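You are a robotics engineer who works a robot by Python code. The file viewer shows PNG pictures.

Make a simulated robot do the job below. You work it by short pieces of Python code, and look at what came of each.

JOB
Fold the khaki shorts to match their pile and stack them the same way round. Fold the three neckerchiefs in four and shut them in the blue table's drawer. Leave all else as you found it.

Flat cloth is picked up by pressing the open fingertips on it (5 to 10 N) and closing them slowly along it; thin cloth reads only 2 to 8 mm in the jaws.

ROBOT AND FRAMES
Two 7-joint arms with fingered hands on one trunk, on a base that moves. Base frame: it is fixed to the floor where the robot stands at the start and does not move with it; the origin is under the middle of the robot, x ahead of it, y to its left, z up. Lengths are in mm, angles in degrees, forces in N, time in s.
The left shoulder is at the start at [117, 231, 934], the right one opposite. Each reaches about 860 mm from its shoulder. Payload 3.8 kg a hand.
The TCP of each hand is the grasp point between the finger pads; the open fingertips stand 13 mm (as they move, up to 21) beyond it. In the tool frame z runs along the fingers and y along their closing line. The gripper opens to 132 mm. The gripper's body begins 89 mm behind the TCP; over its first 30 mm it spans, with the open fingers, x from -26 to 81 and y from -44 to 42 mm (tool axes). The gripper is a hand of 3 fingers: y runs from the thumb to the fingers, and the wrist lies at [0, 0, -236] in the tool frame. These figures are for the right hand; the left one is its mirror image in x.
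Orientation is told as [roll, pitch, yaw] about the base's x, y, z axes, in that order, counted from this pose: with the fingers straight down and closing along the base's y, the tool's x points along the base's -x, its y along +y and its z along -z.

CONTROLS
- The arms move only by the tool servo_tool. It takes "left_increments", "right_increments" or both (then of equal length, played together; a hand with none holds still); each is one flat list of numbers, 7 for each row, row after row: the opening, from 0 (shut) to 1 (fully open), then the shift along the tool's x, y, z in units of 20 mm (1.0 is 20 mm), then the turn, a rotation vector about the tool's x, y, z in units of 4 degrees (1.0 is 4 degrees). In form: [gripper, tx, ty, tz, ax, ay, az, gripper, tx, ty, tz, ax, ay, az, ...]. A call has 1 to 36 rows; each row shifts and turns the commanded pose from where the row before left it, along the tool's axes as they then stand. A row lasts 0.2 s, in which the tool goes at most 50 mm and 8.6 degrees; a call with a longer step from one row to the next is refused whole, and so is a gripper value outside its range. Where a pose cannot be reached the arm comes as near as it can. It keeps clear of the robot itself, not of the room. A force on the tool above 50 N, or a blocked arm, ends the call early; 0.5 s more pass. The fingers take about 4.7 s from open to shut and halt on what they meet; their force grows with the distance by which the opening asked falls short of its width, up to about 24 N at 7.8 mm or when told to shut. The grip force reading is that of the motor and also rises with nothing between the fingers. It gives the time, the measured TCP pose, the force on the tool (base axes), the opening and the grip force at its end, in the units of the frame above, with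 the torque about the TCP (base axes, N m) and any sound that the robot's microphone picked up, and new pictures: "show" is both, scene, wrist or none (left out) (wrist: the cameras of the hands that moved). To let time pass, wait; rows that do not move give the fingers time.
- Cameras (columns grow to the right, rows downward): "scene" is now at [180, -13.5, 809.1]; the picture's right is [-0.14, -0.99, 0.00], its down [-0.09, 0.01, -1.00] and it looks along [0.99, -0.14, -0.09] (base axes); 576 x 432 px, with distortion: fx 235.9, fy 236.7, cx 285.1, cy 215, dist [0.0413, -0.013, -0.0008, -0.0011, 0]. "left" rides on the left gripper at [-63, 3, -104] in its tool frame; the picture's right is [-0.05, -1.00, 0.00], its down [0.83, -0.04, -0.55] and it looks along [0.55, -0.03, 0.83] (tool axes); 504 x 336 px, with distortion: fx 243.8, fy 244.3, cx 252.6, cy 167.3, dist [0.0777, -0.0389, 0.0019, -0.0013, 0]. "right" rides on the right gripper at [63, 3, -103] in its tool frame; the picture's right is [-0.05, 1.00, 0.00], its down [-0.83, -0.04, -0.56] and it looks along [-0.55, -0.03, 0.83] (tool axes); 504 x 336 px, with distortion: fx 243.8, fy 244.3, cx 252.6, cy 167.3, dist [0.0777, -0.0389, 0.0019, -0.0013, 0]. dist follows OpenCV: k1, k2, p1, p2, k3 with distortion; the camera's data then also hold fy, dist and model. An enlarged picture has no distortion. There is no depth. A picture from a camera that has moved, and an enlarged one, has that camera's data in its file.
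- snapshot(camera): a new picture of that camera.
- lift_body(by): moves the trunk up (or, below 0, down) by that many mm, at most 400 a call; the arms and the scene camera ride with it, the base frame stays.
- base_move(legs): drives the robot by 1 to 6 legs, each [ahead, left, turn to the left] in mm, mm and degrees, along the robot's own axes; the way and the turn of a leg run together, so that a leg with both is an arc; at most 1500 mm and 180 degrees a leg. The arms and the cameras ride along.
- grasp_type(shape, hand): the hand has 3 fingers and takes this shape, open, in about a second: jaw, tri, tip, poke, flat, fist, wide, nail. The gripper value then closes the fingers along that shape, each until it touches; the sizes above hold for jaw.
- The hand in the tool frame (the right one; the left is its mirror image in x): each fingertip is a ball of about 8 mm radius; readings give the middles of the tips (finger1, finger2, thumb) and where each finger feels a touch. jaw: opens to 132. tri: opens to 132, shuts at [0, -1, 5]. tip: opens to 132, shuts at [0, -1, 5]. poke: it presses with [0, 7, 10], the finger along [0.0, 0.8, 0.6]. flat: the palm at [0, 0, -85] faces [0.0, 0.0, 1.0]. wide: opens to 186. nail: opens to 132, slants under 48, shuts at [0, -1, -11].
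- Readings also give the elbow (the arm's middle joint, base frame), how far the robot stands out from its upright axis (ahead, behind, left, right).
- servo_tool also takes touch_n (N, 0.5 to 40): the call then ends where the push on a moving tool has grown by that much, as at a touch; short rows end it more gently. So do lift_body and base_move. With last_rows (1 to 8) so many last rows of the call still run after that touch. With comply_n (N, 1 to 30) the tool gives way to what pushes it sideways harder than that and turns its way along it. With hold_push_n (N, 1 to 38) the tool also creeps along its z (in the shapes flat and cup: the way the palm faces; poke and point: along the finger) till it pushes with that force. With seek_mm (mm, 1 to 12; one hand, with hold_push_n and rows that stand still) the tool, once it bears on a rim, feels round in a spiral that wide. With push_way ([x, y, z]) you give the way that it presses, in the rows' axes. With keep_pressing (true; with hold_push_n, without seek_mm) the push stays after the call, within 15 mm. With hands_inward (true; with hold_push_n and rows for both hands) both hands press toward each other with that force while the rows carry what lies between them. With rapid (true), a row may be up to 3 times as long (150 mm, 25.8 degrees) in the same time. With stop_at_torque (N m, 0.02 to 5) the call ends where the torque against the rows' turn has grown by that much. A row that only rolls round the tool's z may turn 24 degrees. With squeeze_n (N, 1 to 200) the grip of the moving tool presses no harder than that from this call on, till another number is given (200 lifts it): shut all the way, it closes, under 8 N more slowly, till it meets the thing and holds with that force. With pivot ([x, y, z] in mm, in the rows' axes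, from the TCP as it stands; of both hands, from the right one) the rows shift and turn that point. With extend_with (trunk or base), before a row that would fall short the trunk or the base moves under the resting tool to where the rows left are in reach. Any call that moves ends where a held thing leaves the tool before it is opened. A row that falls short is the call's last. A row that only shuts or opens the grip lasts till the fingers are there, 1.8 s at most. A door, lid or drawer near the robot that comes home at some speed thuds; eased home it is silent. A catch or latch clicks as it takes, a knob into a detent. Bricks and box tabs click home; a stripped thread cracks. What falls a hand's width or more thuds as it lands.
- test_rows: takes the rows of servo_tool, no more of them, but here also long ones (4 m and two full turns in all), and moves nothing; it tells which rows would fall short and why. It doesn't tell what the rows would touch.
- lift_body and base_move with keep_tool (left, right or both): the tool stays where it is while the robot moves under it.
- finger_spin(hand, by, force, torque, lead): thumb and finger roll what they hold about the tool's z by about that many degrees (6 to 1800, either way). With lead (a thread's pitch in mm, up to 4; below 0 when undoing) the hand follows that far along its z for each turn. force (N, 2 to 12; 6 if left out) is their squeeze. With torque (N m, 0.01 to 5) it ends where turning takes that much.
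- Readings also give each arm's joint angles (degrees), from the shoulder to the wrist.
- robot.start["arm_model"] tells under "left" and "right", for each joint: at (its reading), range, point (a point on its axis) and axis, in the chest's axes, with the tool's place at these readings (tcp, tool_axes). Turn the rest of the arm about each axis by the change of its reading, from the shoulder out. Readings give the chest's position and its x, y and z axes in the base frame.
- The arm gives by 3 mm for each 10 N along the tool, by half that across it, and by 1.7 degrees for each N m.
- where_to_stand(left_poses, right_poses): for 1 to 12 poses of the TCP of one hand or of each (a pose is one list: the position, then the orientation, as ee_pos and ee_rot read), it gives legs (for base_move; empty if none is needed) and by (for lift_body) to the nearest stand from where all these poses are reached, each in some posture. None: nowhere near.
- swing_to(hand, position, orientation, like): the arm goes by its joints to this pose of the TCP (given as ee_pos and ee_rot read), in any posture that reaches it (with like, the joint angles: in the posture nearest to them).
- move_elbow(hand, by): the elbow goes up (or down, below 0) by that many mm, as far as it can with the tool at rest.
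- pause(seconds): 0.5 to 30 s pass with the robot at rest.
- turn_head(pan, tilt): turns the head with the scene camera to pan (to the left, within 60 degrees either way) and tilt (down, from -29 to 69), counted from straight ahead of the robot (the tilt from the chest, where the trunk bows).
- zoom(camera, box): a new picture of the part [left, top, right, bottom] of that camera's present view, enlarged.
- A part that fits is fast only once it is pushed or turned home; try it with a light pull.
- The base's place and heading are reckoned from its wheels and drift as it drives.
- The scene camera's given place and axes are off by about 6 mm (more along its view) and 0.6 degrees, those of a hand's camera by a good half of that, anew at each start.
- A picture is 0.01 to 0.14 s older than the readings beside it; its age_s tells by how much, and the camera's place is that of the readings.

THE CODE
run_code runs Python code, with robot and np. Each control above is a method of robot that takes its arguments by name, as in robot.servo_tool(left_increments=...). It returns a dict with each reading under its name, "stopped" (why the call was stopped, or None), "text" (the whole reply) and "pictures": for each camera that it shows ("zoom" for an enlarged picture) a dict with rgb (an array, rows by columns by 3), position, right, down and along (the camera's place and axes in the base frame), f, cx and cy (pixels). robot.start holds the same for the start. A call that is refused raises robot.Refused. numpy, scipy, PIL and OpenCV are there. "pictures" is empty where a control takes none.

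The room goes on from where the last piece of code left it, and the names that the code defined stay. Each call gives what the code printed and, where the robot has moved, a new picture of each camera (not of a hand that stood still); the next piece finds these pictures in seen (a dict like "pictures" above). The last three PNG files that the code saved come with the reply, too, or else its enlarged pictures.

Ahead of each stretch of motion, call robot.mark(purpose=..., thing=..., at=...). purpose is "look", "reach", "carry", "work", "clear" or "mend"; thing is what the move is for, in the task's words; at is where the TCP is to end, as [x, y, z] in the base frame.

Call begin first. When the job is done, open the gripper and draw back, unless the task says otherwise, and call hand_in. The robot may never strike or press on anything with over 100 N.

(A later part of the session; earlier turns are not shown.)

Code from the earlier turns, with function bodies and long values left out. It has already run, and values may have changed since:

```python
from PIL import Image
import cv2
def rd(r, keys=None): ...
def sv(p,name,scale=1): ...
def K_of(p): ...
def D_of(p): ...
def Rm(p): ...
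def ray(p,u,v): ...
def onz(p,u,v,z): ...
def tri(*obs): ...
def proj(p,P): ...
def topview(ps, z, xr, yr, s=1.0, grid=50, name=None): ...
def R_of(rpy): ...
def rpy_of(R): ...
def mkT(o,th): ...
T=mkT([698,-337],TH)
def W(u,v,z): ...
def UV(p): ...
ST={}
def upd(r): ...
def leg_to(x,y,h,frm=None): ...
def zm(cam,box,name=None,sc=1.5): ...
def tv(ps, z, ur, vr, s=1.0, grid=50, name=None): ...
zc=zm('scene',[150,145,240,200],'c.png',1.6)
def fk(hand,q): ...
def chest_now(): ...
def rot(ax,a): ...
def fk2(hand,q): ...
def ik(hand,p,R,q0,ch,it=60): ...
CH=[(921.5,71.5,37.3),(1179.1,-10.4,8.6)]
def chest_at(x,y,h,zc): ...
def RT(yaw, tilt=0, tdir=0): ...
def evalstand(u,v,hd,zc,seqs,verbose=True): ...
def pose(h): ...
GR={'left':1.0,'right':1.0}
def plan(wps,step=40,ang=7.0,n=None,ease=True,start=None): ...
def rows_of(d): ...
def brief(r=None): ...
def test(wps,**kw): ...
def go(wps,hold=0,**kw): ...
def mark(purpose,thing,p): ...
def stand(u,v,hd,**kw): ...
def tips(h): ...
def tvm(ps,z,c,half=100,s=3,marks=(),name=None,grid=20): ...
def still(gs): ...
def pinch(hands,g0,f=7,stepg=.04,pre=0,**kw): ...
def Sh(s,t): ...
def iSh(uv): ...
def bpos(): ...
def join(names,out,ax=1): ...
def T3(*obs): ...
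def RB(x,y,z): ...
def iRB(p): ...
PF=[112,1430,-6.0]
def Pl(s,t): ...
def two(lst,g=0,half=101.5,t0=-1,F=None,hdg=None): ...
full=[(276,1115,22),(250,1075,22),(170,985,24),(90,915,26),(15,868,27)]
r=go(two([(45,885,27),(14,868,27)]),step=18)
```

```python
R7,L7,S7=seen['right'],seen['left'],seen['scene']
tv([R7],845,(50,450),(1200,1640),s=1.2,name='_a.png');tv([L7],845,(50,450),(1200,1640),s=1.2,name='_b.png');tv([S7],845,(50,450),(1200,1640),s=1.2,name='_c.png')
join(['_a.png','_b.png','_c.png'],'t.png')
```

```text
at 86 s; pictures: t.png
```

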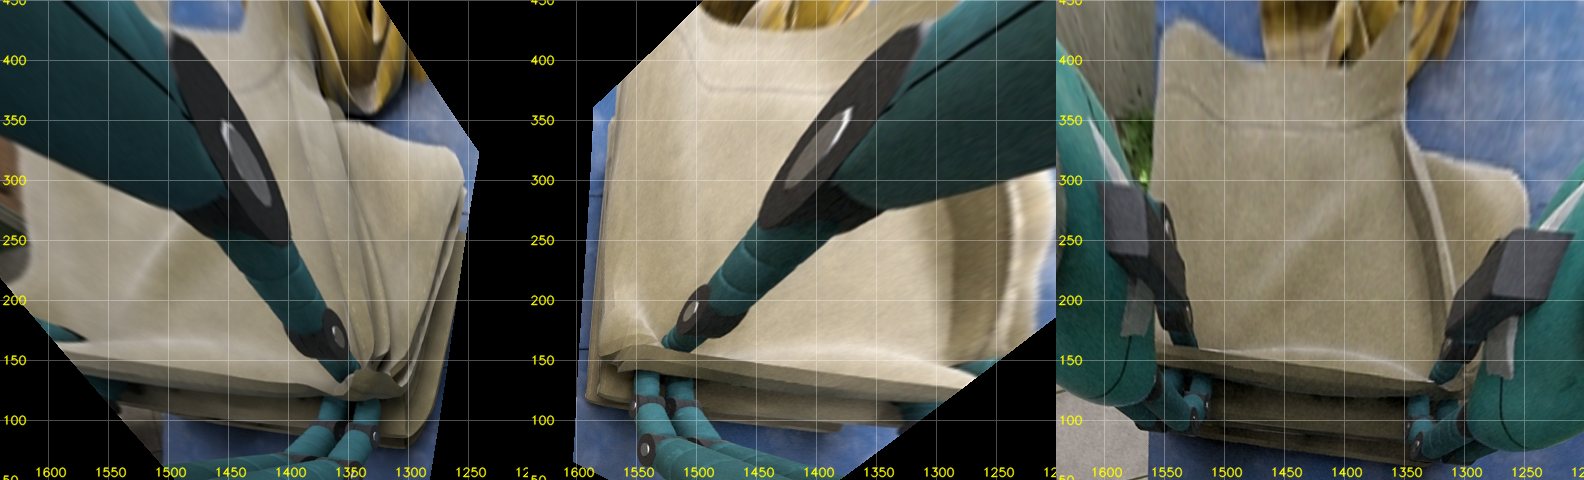

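```python
mark('clear','khaki shorts',W(*Pl(60,160),1050))
r=upd(robot.servo_tool(left_increments=still([.36]),right_increments=still([.36])));GR.update(left=.36,right=.36)
wps=dict(left=[(W(*Pl(-2,102),905),RT(84,26,-6),.42),(W(*Pl(5,125),965),RT(84,17,-6),.42),(W(*Pl(70,165),1040),RT(84,10,-6),.42)],
        right=[(W(*Pl(-2,-104),905),RT(84,26,-6),.42),(W(*Pl(5,-127),965),RT(84,17,-6),.42),(W(*Pl(70,-170),1040),RT(84,10,-6),.42)])
r=test(wps,step=25)
if 'every row' in r['text']: r=go(wps,step=25)
```

```text
10 rows: every row is in reach
left fingertips at the last pose, as now bent (base frame): [[1267.0, 1177.0, 1030.0], [1260.0, 1154.0, 1030.0], [1324.0, 1143.0, 1042.0]]
right fingertips at the last pose, as now bent (base frame): [[1142.0, 841.0, 1028.0], [1152.0, 863.0, 1029.0], [1205.0, 830.0, 1041.0]]
t 90.4 stopped None
  l uvz [ 194.2 1593.3 1039.6] rpyT [-10.4  -0.1  83.8] F [0.0, -0.2, -0.7] open 55.7 ff 0.0 q [97, 67, -70, 117, -87, 88, 72]
  r uvz [ 159.3 1260.9 1038.6] rpyT [-10.3  -0.3  84. ] F [0.1, 0.0, -0.2] open 55.4 ff 0.1 q [95, 66, -67, 117, 93, -89, -108]
   left joints allow a turn about the tool's z of [240.0, -100.0]
   right joints allow a turn about the tool's z of [280.0, -60.0]
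at 90 s; pictures: scene, right, left
```

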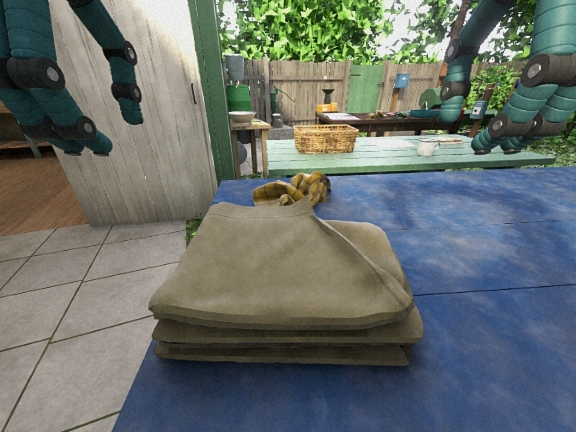

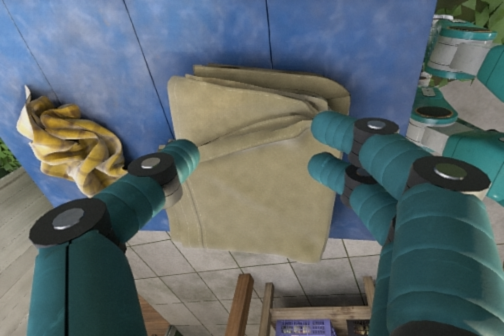

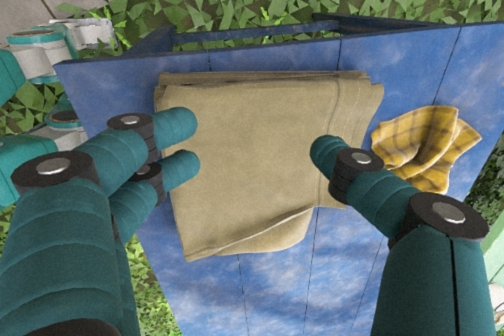

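```python
R8,L8,S8=seen['right'],seen['left'],seen['scene']
_=zm('scene',[130,160,440,380],'a.png',1.7)
yr=zm('right',[0,70,170,210]);yl=zm('left',[355,90,504,215]);ys=zm('scene',[245,160,340,220])
def cat(ims,name,ax=1):
    ims=[i['rgb'] if isinstance(i,dict) else i for i in ims]
    H=max(i.shape[0] for i in ims);Wd=max(i.shape[1] for i in ims)
    ims=[np.pad(i,((0,(H-i.shape[0]) if ax==1 else 0),(0,(Wd-i.shape[1]) if ax==0 else 0),(0,0))) for i in ims]
    sv(np.concatenate(ims,ax),name)
cat([yr,yl,ys],'b.png')
tv([R8,yr],820,(50,720),(1200,1640),s=1.2,name='_a.png');tv([L8,yl],820,(50,720),(1200,1640),s=1.2,name='_b.png')
join(['_a.png','_b.png'],'t.png')
```

```text
at 90 s; pictures: a.png, b.png, t.png
```

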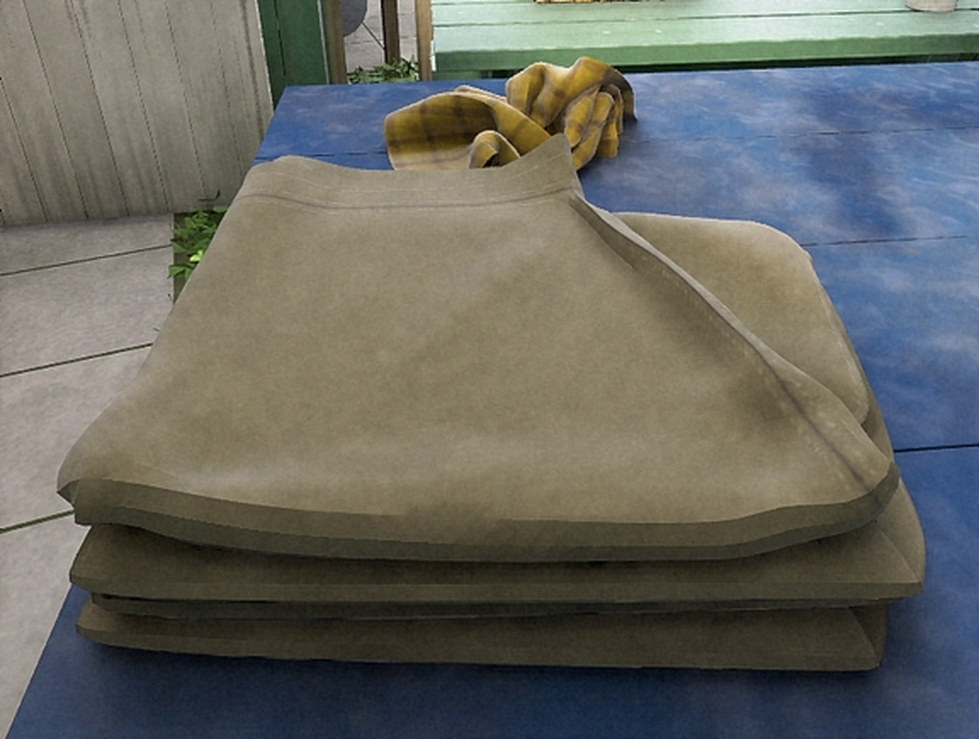

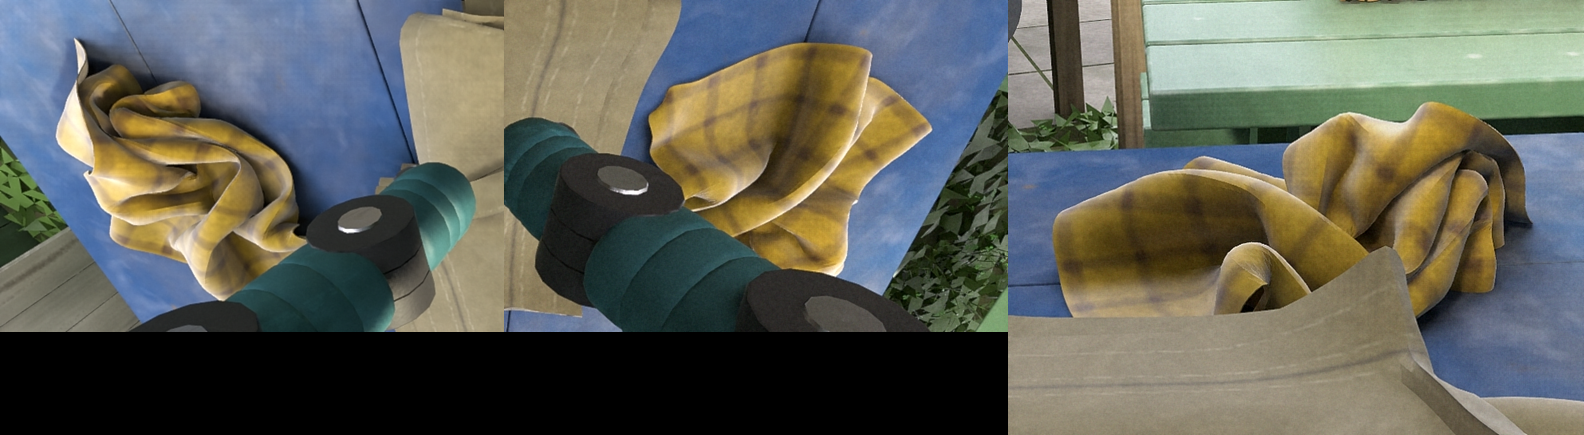

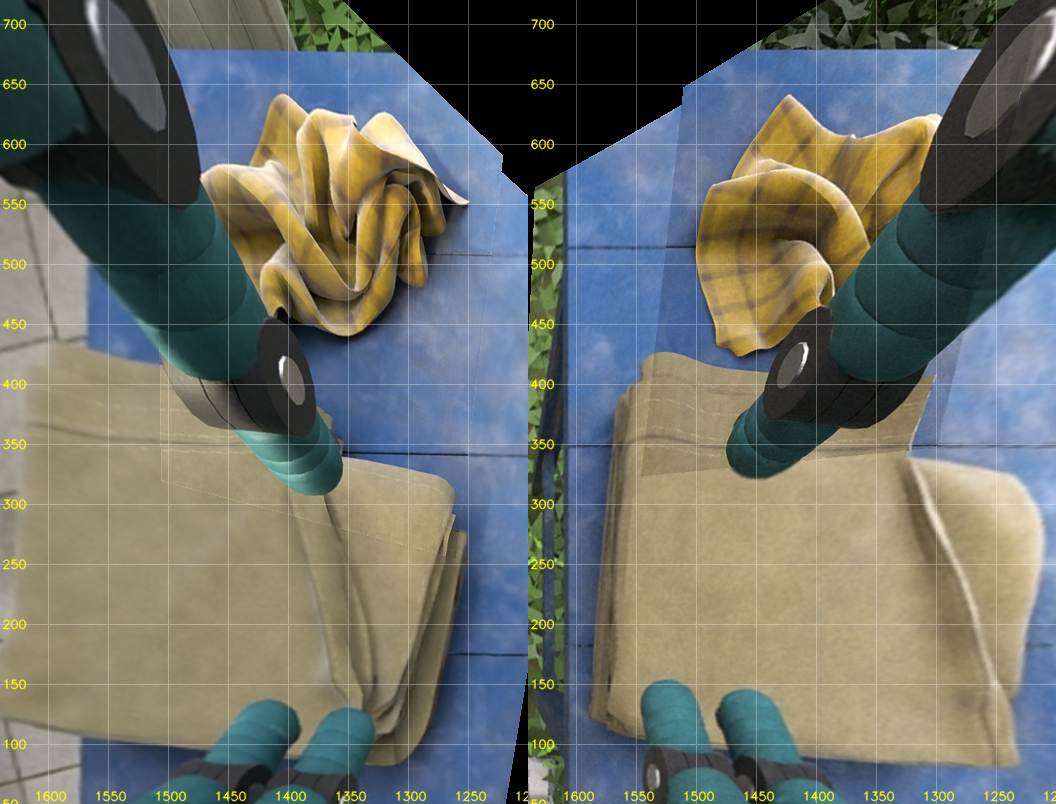

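```python
print('A',T3((yr,78,39),(ys,1530-1008,226)),T3((yr,78,39),(zc,850/1.6,373/1.6)))
mark('reach','yellow neckerchief',W(560,1260,830))
r=stand(-165,1030,-20);brief()
r=upd(robot.turn_head(pan=32,tilt=28))
```

```text
A (array([ 568.2, 1250.3,  801.3]), [3.9, 3.9]) (array([ 582.5, 1250. ,  796.1]), [4.0, 4.0])
base [-163.6 1025. ] -20.4 None
  l uvz [ 303.1 1032.6 1039.9] rpyT [-10.4  -0.1  69.8] F [-0.3, 0.1, -0.5] open 55.7 ff 0.1 q [97, 67, -70, 117, -87, 88, 72]
  r uvz [ 188.6  718.2 1038.7] rpyT [-10.3  -0.3  69.9] F [0.3, 0.1, -0.3] open 55.4 ff 0.1 q [95, 66, -67, 117, 93, -89, -108]
at 96 s; pictures: scene, right, left
```

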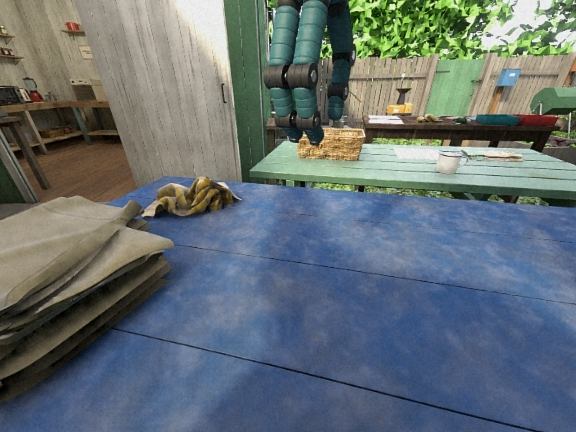

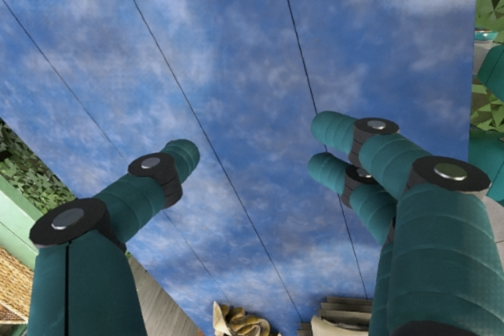

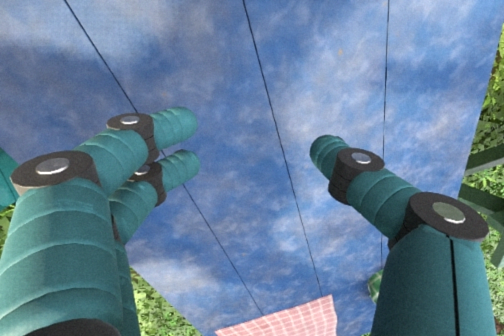

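```python
S9=seen['scene']
y9=zm('scene',[135,160,255,235],'a.png',1.8)
pA=W(580,1268,822)
for tl in(0,10,20): test(dict(left=[(W(520,1220,950),RT(62,tl,0),.42),(pA,RT(59,tl,0),.42)]))
```

```text
13 rows: left hand would fall short: row 12, 13 (row 12: the arm is stretched; short by 22.0 mm and 0.0 degrees; the last pose is in reach with the trunk moved by -150.0 mm; with extend_with the robot looks for a place from which the rows are in reach)
left fingertips at the last pose, as now bent (base frame): [[1567.0, 774.0, 818.0], [1550.0, 758.0, 818.0], [1609.0, 714.0, 819.0]]
13 rows: every row is in reach
left fingertips at the last pose, as now bent (base frame): [[1569.0, 774.0, 813.0], [1552.0, 758.0, 811.0], [1609.0, 715.0, 824.0]]
13 rows: every row is in reach
left fingertips at the last pose, as now bent (base frame): [[1570.0, 774.0, 810.0], [1554.0, 757.0, 806.0], [1608.0, 715.0, 830.0]]
at 96 s; pictures: scene, a.png
```

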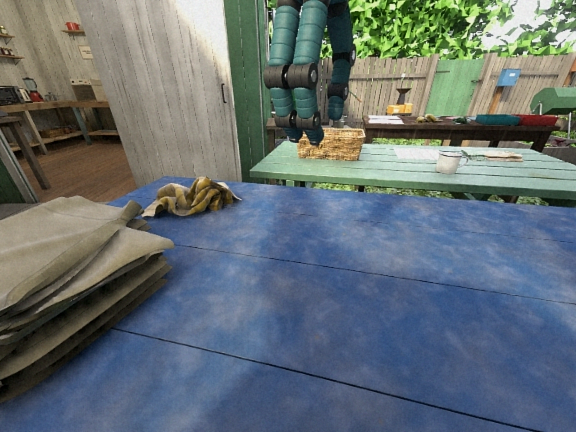

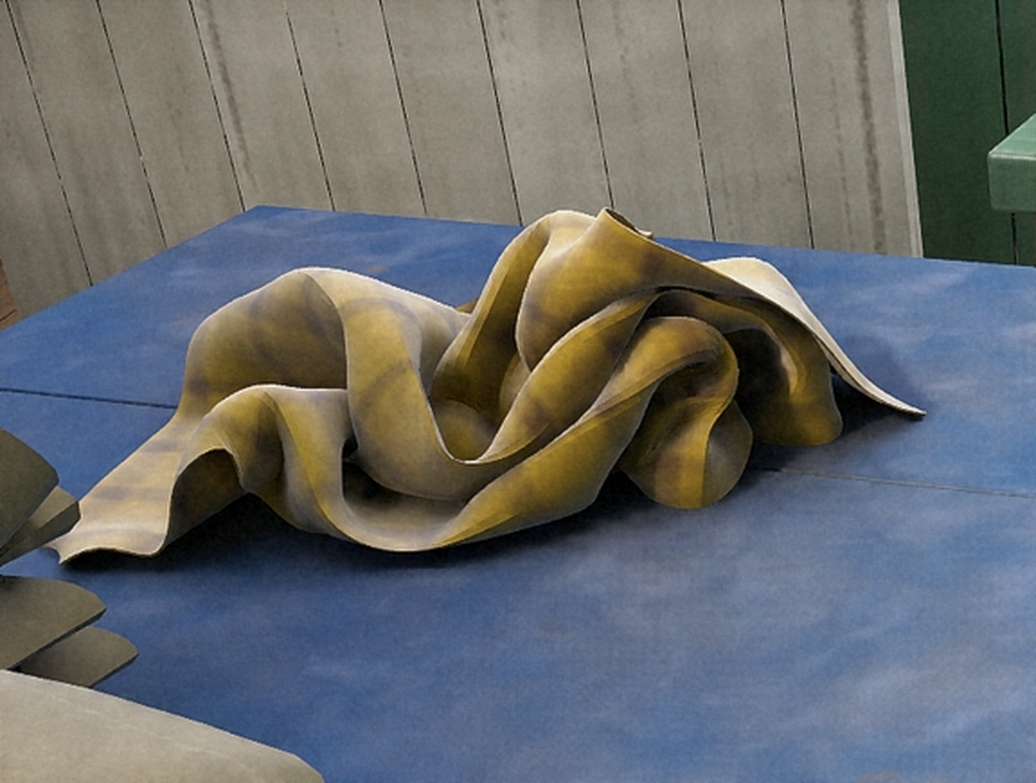

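```python
mark('reach','yellow neckerchief',W(572,1255,900))
r=upd(robot.lift_body(by=-60))
wps=dict(left=[(W(470,1170,975),RT(55,6,0),.36),(W(565,1250,905),RT(42,4,0),.36)])
r=test(wps)
if 'every row' in r['text']: r=go(wps)
CH.append((ST['chest position'][2],iRB(ST['chest position'])[0],np.degrees(np.arcsin(-ST['chest axes'][0][2]))));print(CH)
```

```text
10 rows: every row is in reach
left fingertips at the last pose, as now bent (base frame): [[1559.0, 764.0, 896.0], [1537.0, 753.0, 895.0], [1581.0, 695.0, 900.0]]
t 100.5 stopped None
  l uvz [ 565.3 1250.4  903.1] rpyT [-2.6 -2.6 42.1] F [-0.6, 0.1, -0.8] open 46.7 ff 0.0 q [86, 72, -53, 61, -96, 92, -19]
  r uvz [188.1 717.6 978.9] rpyT [-10.3  -0.4  69.9] F [0.2, 0.2, -0.3] open 55.4 ff 0.1 q [92, 65, -45, 125, 90, -104, -102]
   left joints allow a turn about the tool's z of [150.0, -190.0]
[(921.5, 71.5, 37.3), (1179.1, -10.4, 8.6), (1106.7, 27.5, 23.06), (1117.2, np.float64(29.2), np.float64(21.647793423734036))]
at 100 s; pictures: scene, right, left
```

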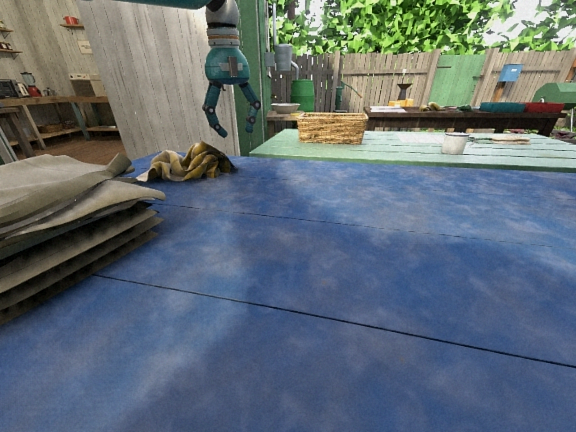

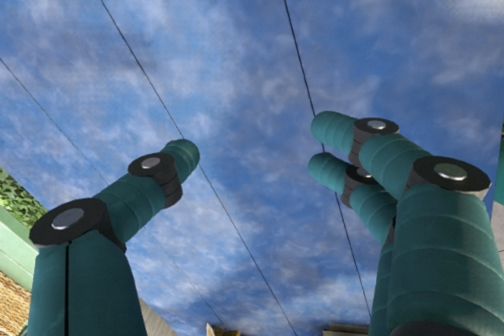

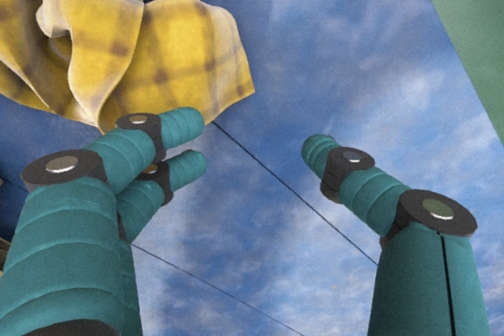

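```python
L10,S10=seen['left'],seen['scene']
y10=zm('scene',[170,125,270,195],'a.png',1.6)
print('A',T3((L10,254,91),(y9,925/1.8,413/1.8)),T3((L10,254,91),(yr,78,39)),UV(onz(L10,254,91,804)))
print('bend',T3((L10,229,13),(y9,770/1.8,265/1.8)))
_=tvm(L10,812,(590,1280),half=110,s=3,name='t.png',marks=[UV(t) for t in tips('left')])
```

```text
A (array([ 577.7, 1242.5,  795.2]), [7.1, 7.1]) (array([ 575.2, 1251.5,  800.6]), [1.4, 1.4]) [ 575.9 1250.9  804. ]
bend (array([ 603.2, 1296.7,  831.3]), [3.7, 3.7])
at 100 s; pictures: a.png, t.png
```

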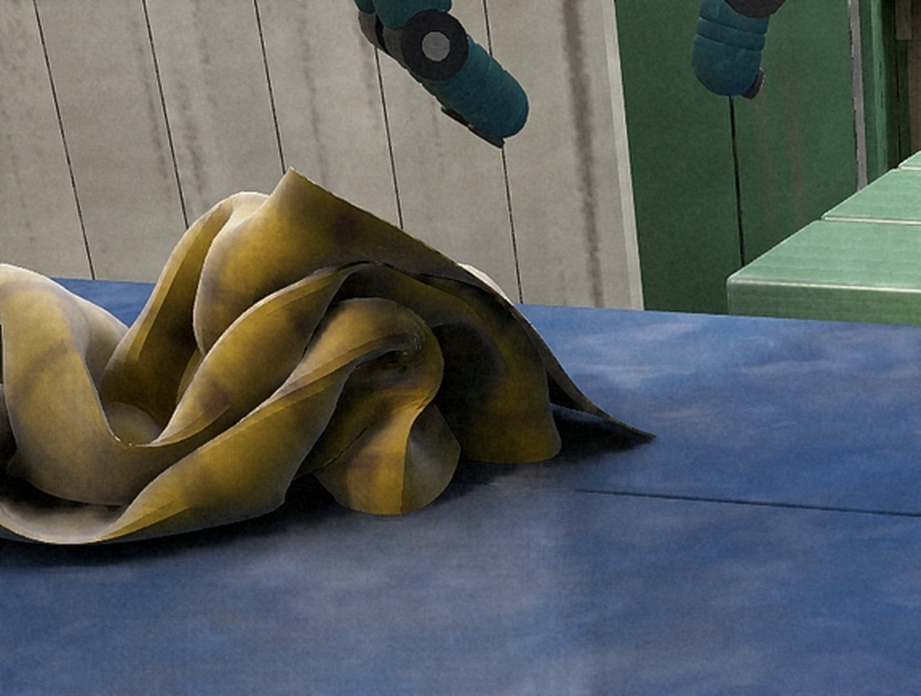

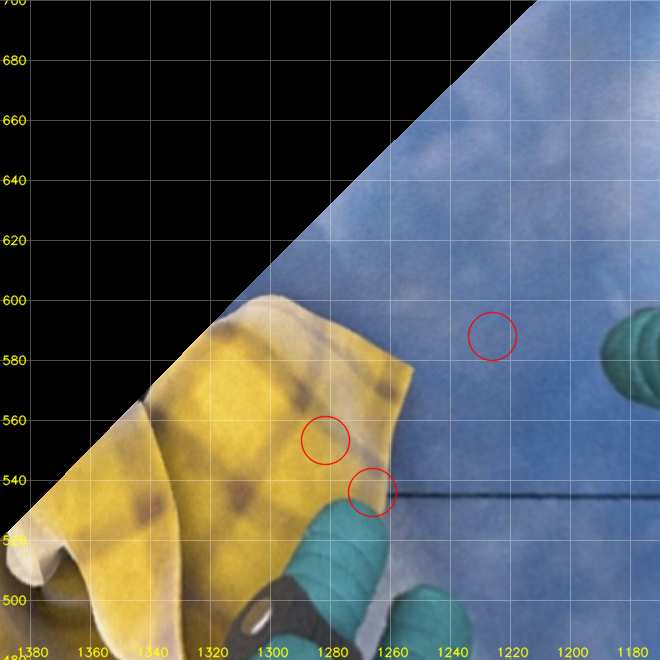

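```python
g=np.array([578,1274.])
wps=dict(left=[(W(576,1270,868),RT(12),.28),(W(*g,845),RT(5),.28),(W(*g,820),RT(5),.28)])
r=test(wps,step=18)
if 'every row' in r['text']:
    mark('reach','yellow neckerchief',W(*g,816)); r=go(wps,step=18)
    r=upd(robot.servo_tool(left_increments=still([.28]*4),hold_push_n=7));brief(r);print(ST['left_moment'])
```

```text
9 rows: every row is in reach
left fingertips at the last pose, as now bent (base frame): [[1599.0, 777.0, 815.0], [1576.0, 781.0, 815.0], [1576.0, 715.0, 815.0]]
t 102.7 stopped None
  l uvz [ 577.8 1274.1  820. ] rpyT [0.2 0.  5. ] F [0.0, 0.3, 0.6] open 37.3 ff 0.1 q [83, 64, -56, 45, -96, 86, -67]
  r uvz [188.1 717.4 978.9] rpyT [-10.3  -0.4  69.9] F [0.0, -0.1, -0.5] open 55.4 ff 0.2 q [92, 65, -45, 125, 90, -104, -102]
   left joints allow a turn about the tool's z of [100.0, -240.0]
t 104.1 stopped None
  l uvz [ 577.8 1274.3  818.5] rpyT [ 0.5 -0.2  5.1] F [-1.0, 0.6, 9.0] open 37.3 ff 0.1 q [83, 64, -56, 45, -96, 86, -66]
  r uvz [187.4 717.2 978.9] rpyT [-10.3  -0.4  69.9] F [0.3, 0.2, -0.5] open 55.4 ff 0.1 q [92, 65, -45, 125, 89, -104, -102]
   left_mean force [-0.58, 0.71, 5.42]
   right_mean force [0.17, 0.06, -0.34]
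   left joints allow a turn about the tool's z of [100.0, -240.0]
[0.26, -0.04, 0.02]
at 104 s; pictures: scene, left
```

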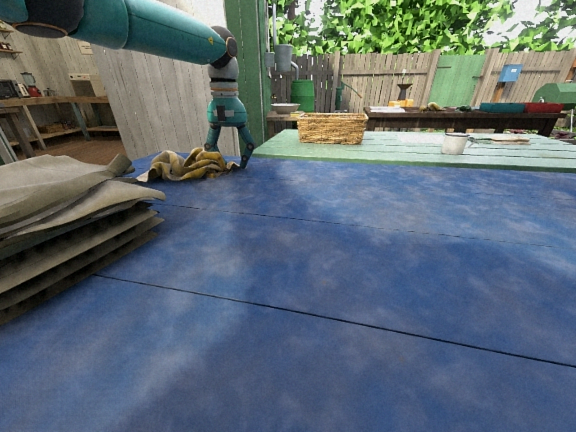

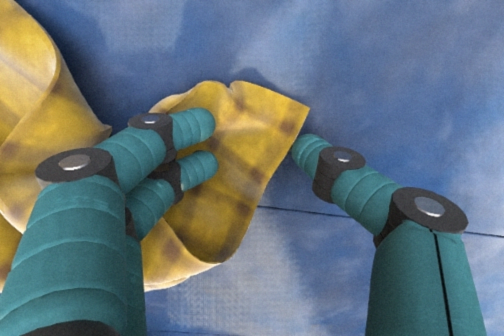

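```python
mark('work','yellow neckerchief',W(*g,817))
r=pinch(['left'],.28,f=7,stepg=.04)
Lp=robot.snapshot(camera='left')['pictures']['left'];sv(Lp,'a.png')
```

```text
t 107.9 stopped None
  l uvz [ 578.1 1274.2  815.8] rpyT [ 0.2 -0.2  5.1] F [-0.8, 1.7, 6.3] open 8.3 ff 23.9 q [83, 64, -56, 45, -96, 86, -67]
  r uvz [187.7 717.3 979. ] rpyT [-10.3  -0.4  69.9] F [0.1, 0.1, -0.4] open 55.4 ff 0.0 q [92, 65, -45, 125, 90, -104, -102]
   left_mean force [-0.4, 0.73, 6.35]
   right_mean force [0.19, 0.07, -0.34]
   left joints allow a turn about the tool's z of [100.0, -240.0]
at 108 s; pictures: scene, left, a.png
```

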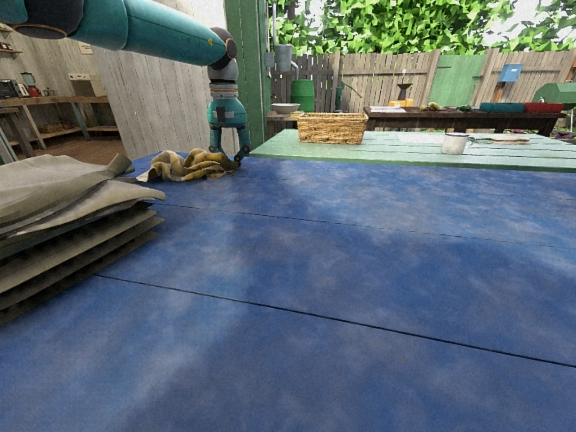

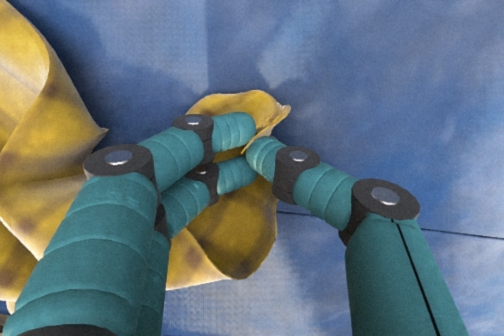

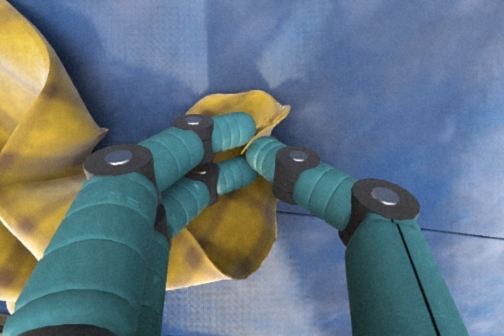

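```python
wps=dict(left=[(W(572,1262,900),RT(8,3,0),0),(W(555,1200,1050),RT(25,18,-10),0),(W(500,1090,1200),RT(50,32,-20),0),(W(410,970,1290),RT(70,42,-20),0)])
r=test(wps,step=32)
if 'every row' in r['text']:
    mark('carry','yellow neckerchief',wps['left'][-1][0]); r=go(wps,step=32)
    r=upd(robot.turn_head(pan=12,tilt=5))
```

```text
21 rows: every row is in reach
left fingertips at the last pose, as now bent (base frame): [[1346.0, 509.0, 1279.0], [1333.0, 488.0, 1282.0], [1345.0, 495.0, 1290.0]]
t 112.6 stopped None
  l uvz [ 409.8  970.3 1286.5] rpyT [-41.7   0.2  69.7] F [-0.1, 0.2, -0.4] open 0.0 ff 23.9 q [136, 63, -59, 93, -96, 102, 59]
  r uvz [188.2 717.7 978.8] rpyT [-10.3  -0.4  69.9] F [0.2, 0.0, -0.3] open 55.4 ff 0.0 q [92, 65, -45, 125, 90, -104, -102]
   left joints allow a turn about the tool's z of [230.0, -110.0]
at 114 s; pictures: scene, left
```

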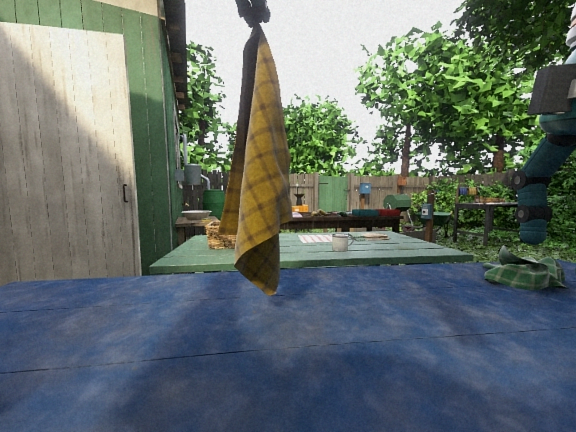

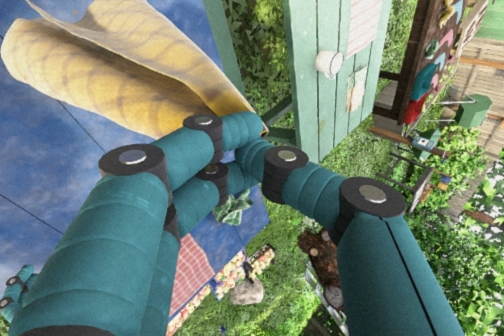

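```python
S11=seen['scene'];L11=seen['left']
h1=zm('scene',[170,0,350,310],'a.png',1.8);h2=zm('left',[0,0,290,170],'b.png',1.8)
R11=robot.snapshot(camera='right')['pictures']['right'];sv(R11,'c.png',1.5)
```

```text
at 119 s; pictures: a.png, b.png, c.png
```

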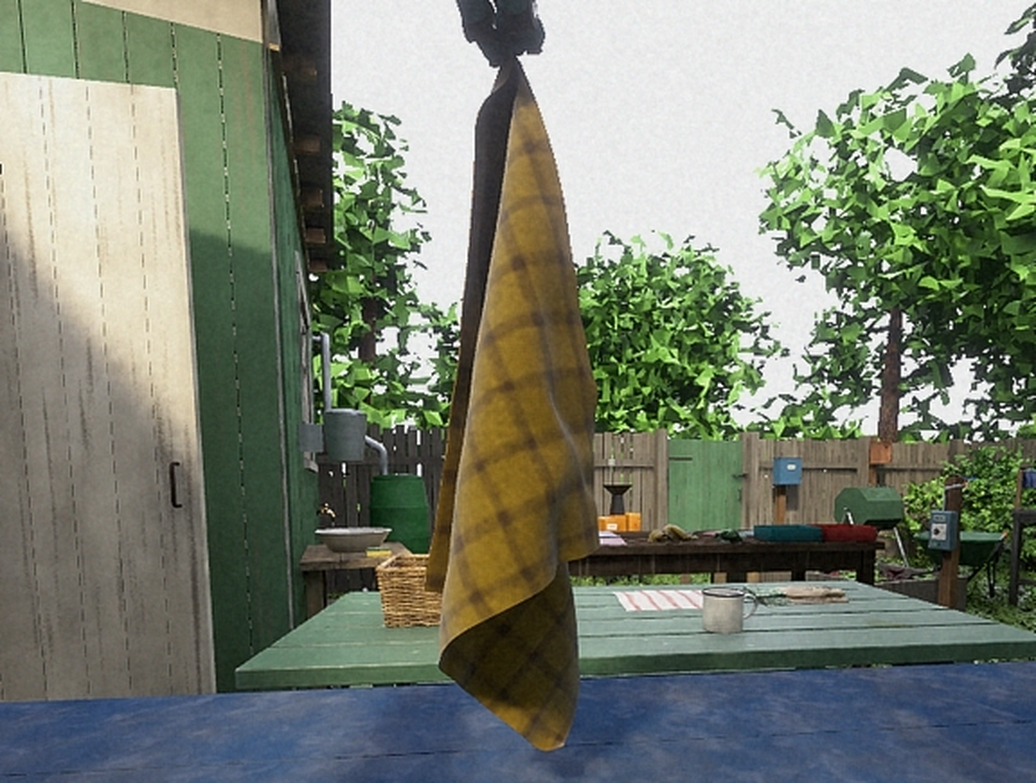

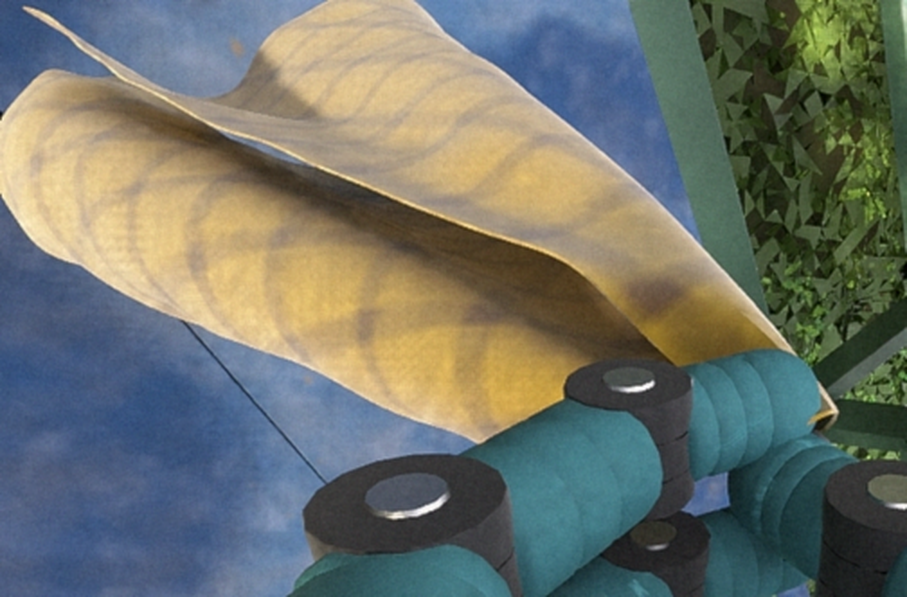

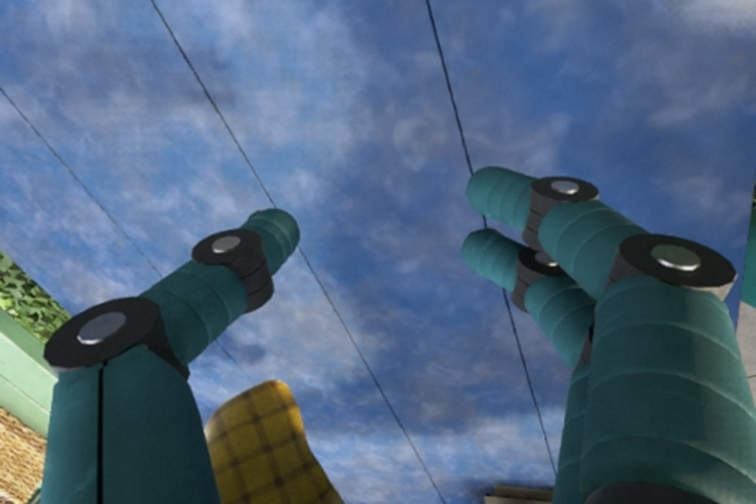

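```python
def onu(p,x,y,u):
    o,d=ray(p,x,y);ou=UV(o);du=np.array([d[:2]@T['U'],d[:2]@T['V'],d[2]]);return (ou+du*(u-ou[0])/du[0]).round(1)
gp=UV(pose('left')[0])
for u in(360,390,420,450):
    c=onu(h1,592/1.8,556/1.8,u);print(c,np.linalg.norm(c-gp).round(0))
print('left corner',T3((h1,427/1.8,590/1.8),(h2,25/1.8,8/1.8)))
print('bottom',T3((h1,555/1.8,750/1.8),(R11,280/1.5,380/1.5)))
print('grip',onu(h1,512/1.8,58/1.8,415))
for tl in(50,65):
    test(dict(right=[(W(300,760,990),RT(80,tl/2,80),.5),(W(385,810,1000),RT(85,tl,85),.5),(W(395,925,970),RT(85,tl,85),.5)]))
```

```text
[360.  919.8 977.9] 317.0
[390.  914.8 974.5] 318.0
[420.  909.8 971. ] 321.0
[450.  904.8 967.5] 328.0
left corner (array([ 379.9, 1022.3,  957.1]), [11.1, 11.1])
bottom (array([431.1, 934.2, 838.6]), [1.9, 1.9])
grip [ 415.   959.  1268.5]
12 rows: every row is in reach
right fingertips at the last pose, as now bent (base frame): [[1281.0, 465.0, 957.0], [1287.0, 480.0, 975.0], [1352.0, 447.0, 967.0]]
14 rows: every row is in reach
right fingertips at the last pose, as now bent (base frame): [[1282.0, 468.0, 957.0], [1286.0, 478.0, 978.0], [1352.0, 447.0, 968.0]]
at 119 s; pictures: scene
```

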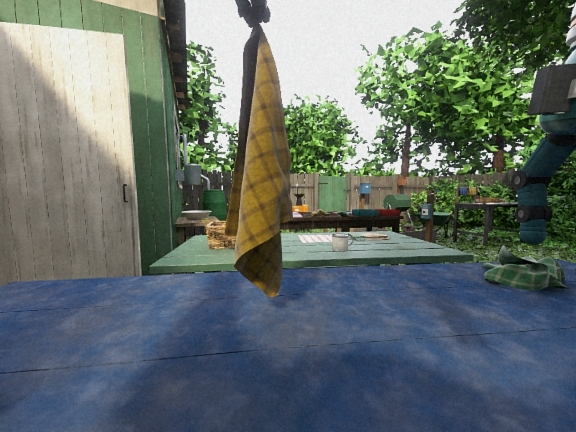

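```python
wps=dict(right=[(W(295,750,995),RT(80,30,80),.45),(W(380,822,1015),RT(85,60,85),.45)])
mark('reach','yellow neckerchief',W(390,930,985)); r=go(wps)
r=upd(robot.pause(seconds=1.0))
S12=robot.snapshot(camera='scene')['pictures']['scene'];R12=robot.snapshot(camera='right')['pictures']['right']
h1=zm('scene',[200,120,380,310]);h3=zm('right',[120,40,400,300])
cat([h1,h3],'a.png')
```

```text
t 121.7 stopped None
  l uvz [ 409.9  970.4 1286.9] rpyT [-41.7   0.2  69.6] F [-0.4, 0.4, -0.7] open 0.0 ff 24.0 q [136, 63, -59, 93, -96, 102, 59]
  r uvz [ 380.1  822.5 1014.4] rpyT [  0.  -59.8  84.8] F [-1.3, 1.0, 0.9] open 58.9 ff 0.0 q [88, 37, -33, 62, 115, -87, -155]
   right joints allow a turn about the tool's z of [340.0, -20.0]
at 123 s; pictures: scene, right, a.png
```

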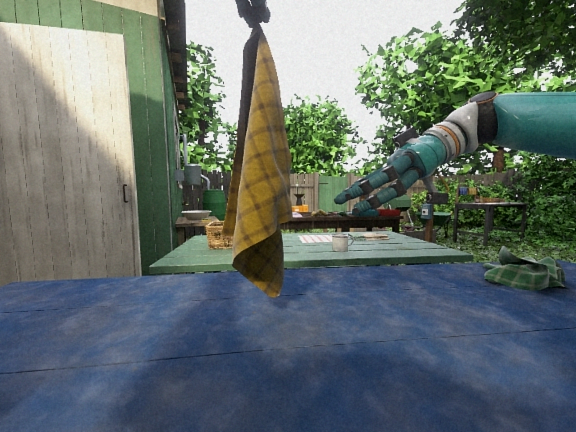

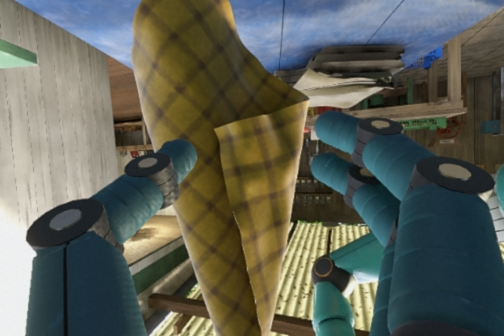

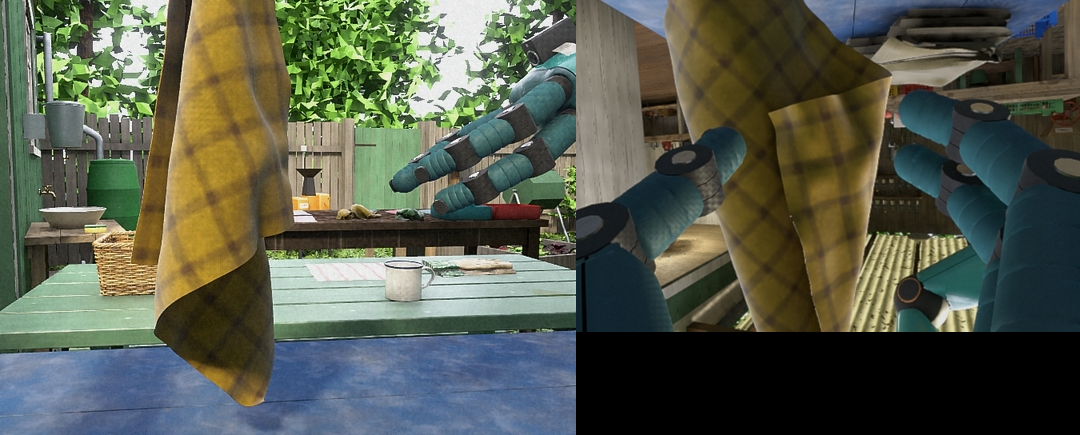

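```python
def curve3(p1,poly1,p2,poly2,n=8):
    # match points of polyline 1 to polyline 2 by epipolar distance
    def dens(poly,m):
        poly=np.array(poly,float);d=np.r_[0,np.cumsum(np.linalg.norm(np.diff(poly,axis=0),axis=1))];t=np.linspace(0,d[-1],m);return np.stack([np.interp(t,d,poly[:,0]),np.interp(t,d,poly[:,1])],1)
    r2=[ray(p2,*q) for q in dens(poly2,150)];Q=dens(poly2,150);out=[]
    for q in dens(poly1,n):
        o,d=ray(p1,*q);e=[abs((o2-o)@np.cross(d,d2))/np.linalg.norm(np.cross(d,d2)) for o2,d2 in r2];i=int(np.argmin(e))
        out.append((UV(tri((p1,*q),(p2,*Q[i]))[0]).tolist(),round(float(e[i]),1)))
    return out
print('corner',T3((h1,290,231),(h3,770-576,113)))
print('lower edge');[print(x) for x in curve3(h1,[(290,231),(264,237),(250,255),(210,280),(170,305),(155,333)],h3,[(770-576,113),(800-576,100),(840-576,93),(870-576,85),(891-576,76)],7)]
print('side edge');[print(x) for x in curve3(h1,[(290,231),(292,200),(289,160),(291,100),(280,30)],h3,[(770-576,113),(780-576,170),(792-576,215),(808-576,270),(820-576,330)],5)]
print('body right',onu(h1,272,330,425))
```

```text
corner (array([419.8, 907.5, 981.6]), [9.3, 9.3])
lower edge
([367.4, 915.8, 978.2], 0.0)
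([361.7, 934.2, 974.2], 0.0)
([339.1, 948.6, 965.2], 0.1)
([335.2, 963.5, 959.5], 4.2)
([332.9, 978.0, 954.2], 9.4)
([330.6, 991.5, 948.8], 14.9)
([327.6, 1000.2, 941.5], 26.6)
side edge
([419.8, 907.5, 981.6], 18.7)
([418.3, 906.6, 1009.2], 0.4)
([412.8, 908.1, 1044.7], 0.0)
([405.8, 910.8, 1078.6], 0.5)
([400.9, 917.2, 1110.2], 0.4)
body right [425.  919.3 897.3]
at 123 s; pictures: none, as the robot has not moved
```

```python
def drawpts(p,P,col=(255,0,0),sc=1.0,rad=4):
    im=np.array(Image.fromarray(p['rgb']).resize((int(p['rgb'].shape[1]*sc),int(p['rgb'].shape[0]*sc)),Image.LANCZOS))
    for q in proj(p,P):
        if np.isfinite(q).all(): cv2.circle(im,(int((q[0]+.5)*sc),int((q[1]+.5)*sc)),rad,col,1,cv2.LINE_AA)
    return im
h1=zm('scene',[260,160,380,250]);h3=zm('right',[140,70,380,230])
cat([drawpts(h1,tips('right'),sc=1.3,rad=8),drawpts(h3,tips('right'),sc=1.3,rad=8)],'a.png')
print([UV(t) for t in tips('right')],UV(h3['position']),UV(h1['position']))
```

```text
[array([ 343.2,  824.5, 1001.4]), array([ 343.4,  836.1, 1022. ]), array([ 417.4,  821.5, 1012.9])] [ 365.9  702.3 1012.3] [  29.3  974.9 1016.8]
at 123 s; pictures: a.png
```

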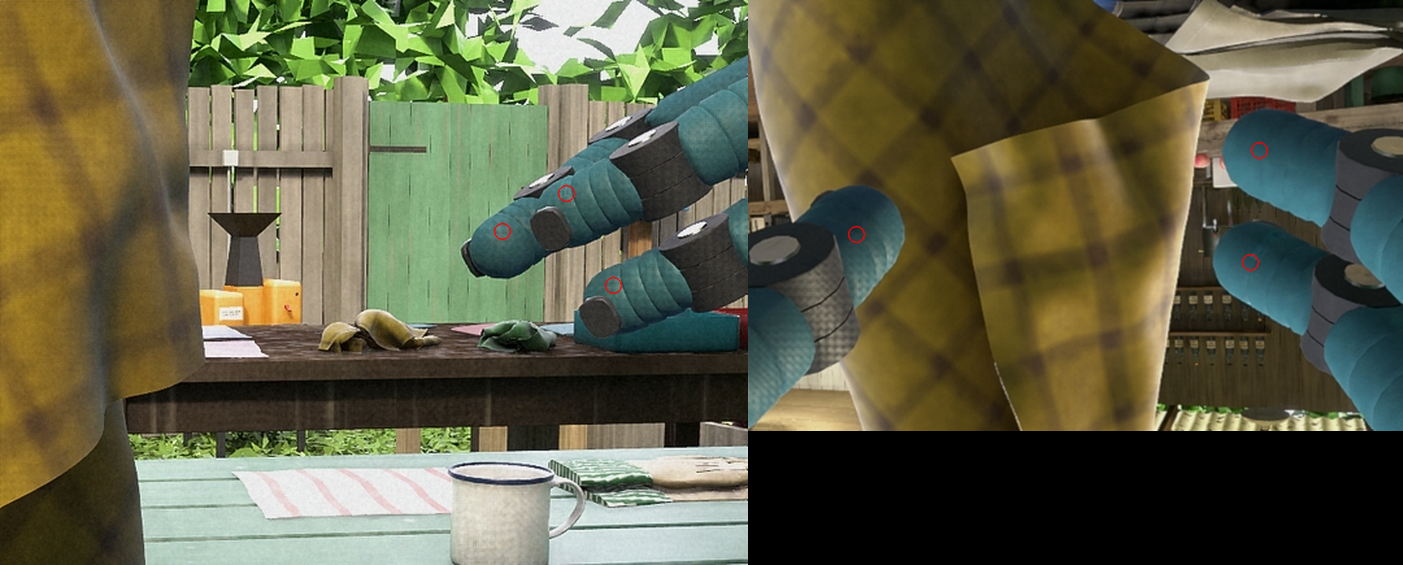

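```python
wps=dict(right=[(W(408,868,1012),RT(97,66,97),.36),(W(404,908,1002),RT(100,68,100),.36)])
r=test(wps,step=15)
if 'every row' in r['text']:
    mark('reach','yellow neckerchief',wps['right'][-1][0]); r=go(wps,step=15)
    h1=zm('scene',[230,150,350,250]);h3=zm('right',[140,70,380,230]);cat([h1,h3],'a.png')
```

```text
8 rows: right hand would fall short: row 4, 5 (row 4: joint 7 at its end (1 is at the shoulder); short by 4.0 mm and 1.0 degrees; another posture of the arm reaches the last pose; with extend_with the robot looks for a place from which the rows are in reach)
right fingertips at the last pose, as now bent (base frame): [[1284.0, 441.0, 989.0], [1284.0, 450.0, 1012.0], [1359.0, 439.0, 1001.0]]
at 123 s; pictures: scene
```

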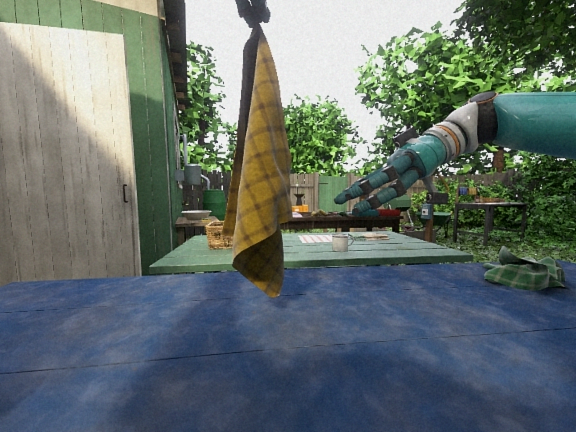

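```python
wps=dict(right=[(W(408,868,1012),RT(88,64,95),.36),(W(404,908,1002),RT(90,66,98),.36)])
r=test(wps,step=15)
if 'every row' in r['text']:
    mark('reach','yellow neckerchief',wps['right'][-1][0]); r=go(wps,step=15)
    h1=zm('scene',[230,150,350,250]);h3=zm('right',[140,70,380,230]);cat([h1,h3],'a.png')
```

```text
8 rows: every row is in reach
right fingertips at the last pose, as now bent (base frame): [[1283.0, 444.0, 994.0], [1286.0, 454.0, 1016.0], [1358.0, 435.0, 996.0]]
t 124.7 stopped None
  l uvz [ 410.1  970.6 1286.8] rpyT [-41.7   0.2  69.6] F [-0.1, 0.5, -0.7] open 0.0 ff 23.7 q [136, 63, -59, 93, -96, 102, 59]
  r uvz [ 404.6  908.5 1002.5] rpyT [ 17.7 -65.1  78.7] F [-1.9, 0.6, 1.7] open 46.6 ff 0.0 q [101, 18, -34, 27, 116, -98, -168]
   right joints allow a turn about the tool's z of [350.0, 0.0]
at 125 s; pictures: scene, right, a.png
```

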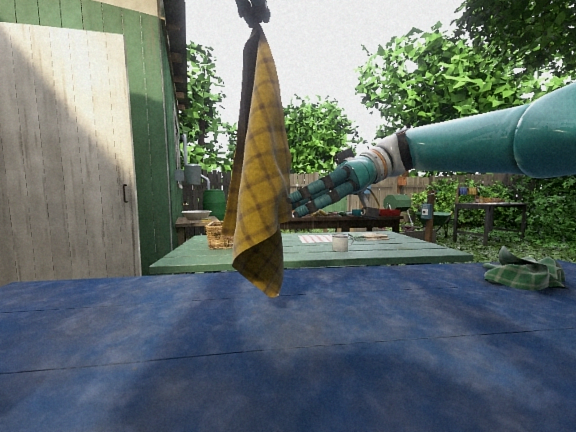

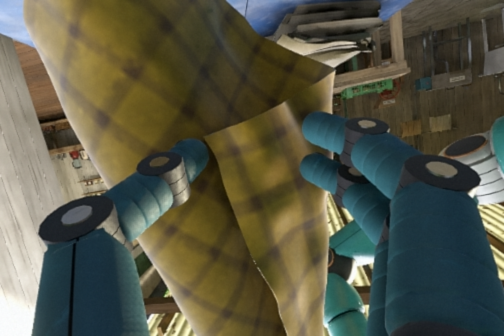

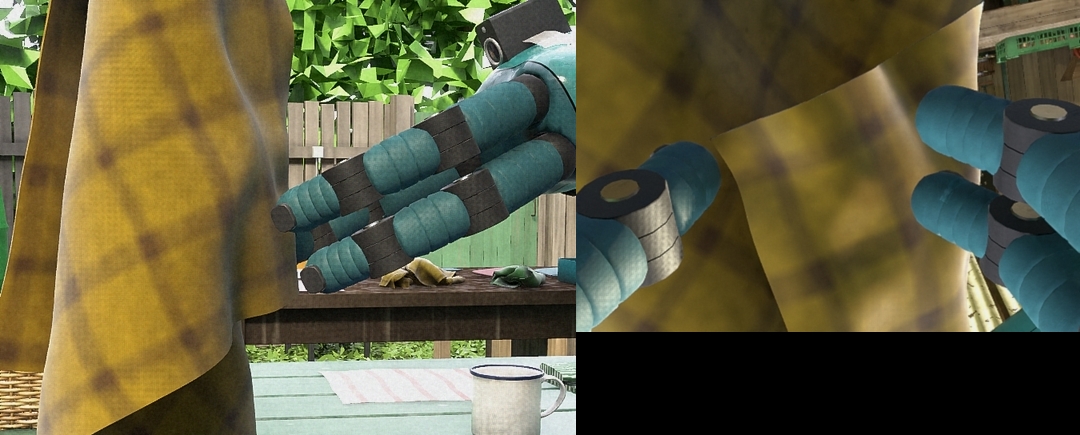

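```python
R13,S13=seen['right'],seen['scene']
print([UV(t) for t in tips('right')])
print('corner',T3((R12,215,128),(R13,204,136)),T3((R13,204,136),(h1,297,290)),T3((R13,204,136),(h1,297,270)))
print('kink',T3((R12,271,113),(R13,286,101)),T3((R13,286,101),(h1,283,308)))
h1=zm('scene',[268,180,332,228])
sv(drawpts(h1,tips('right'),sc=1.5,rad=10),'a.png')
```

```text
[array([371. , 905.5, 994.8]), array([ 373.3,  915.3, 1015.3]), array([435.3, 914.6, 997.5])]
corner (array([427.8, 931.5, 988.2]), [0.6, 0.6]) (array([424. , 904. , 983.7]), [4.8, 4.8]) (array([424.5, 904. , 987.6]), [0.9, 0.9])
kink (array([374.6, 948.4, 975.4]), [1.0, 1.0]) (array([381.6, 916.8, 977.7]), [0.9, 0.9])
at 125 s; pictures: a.png
```

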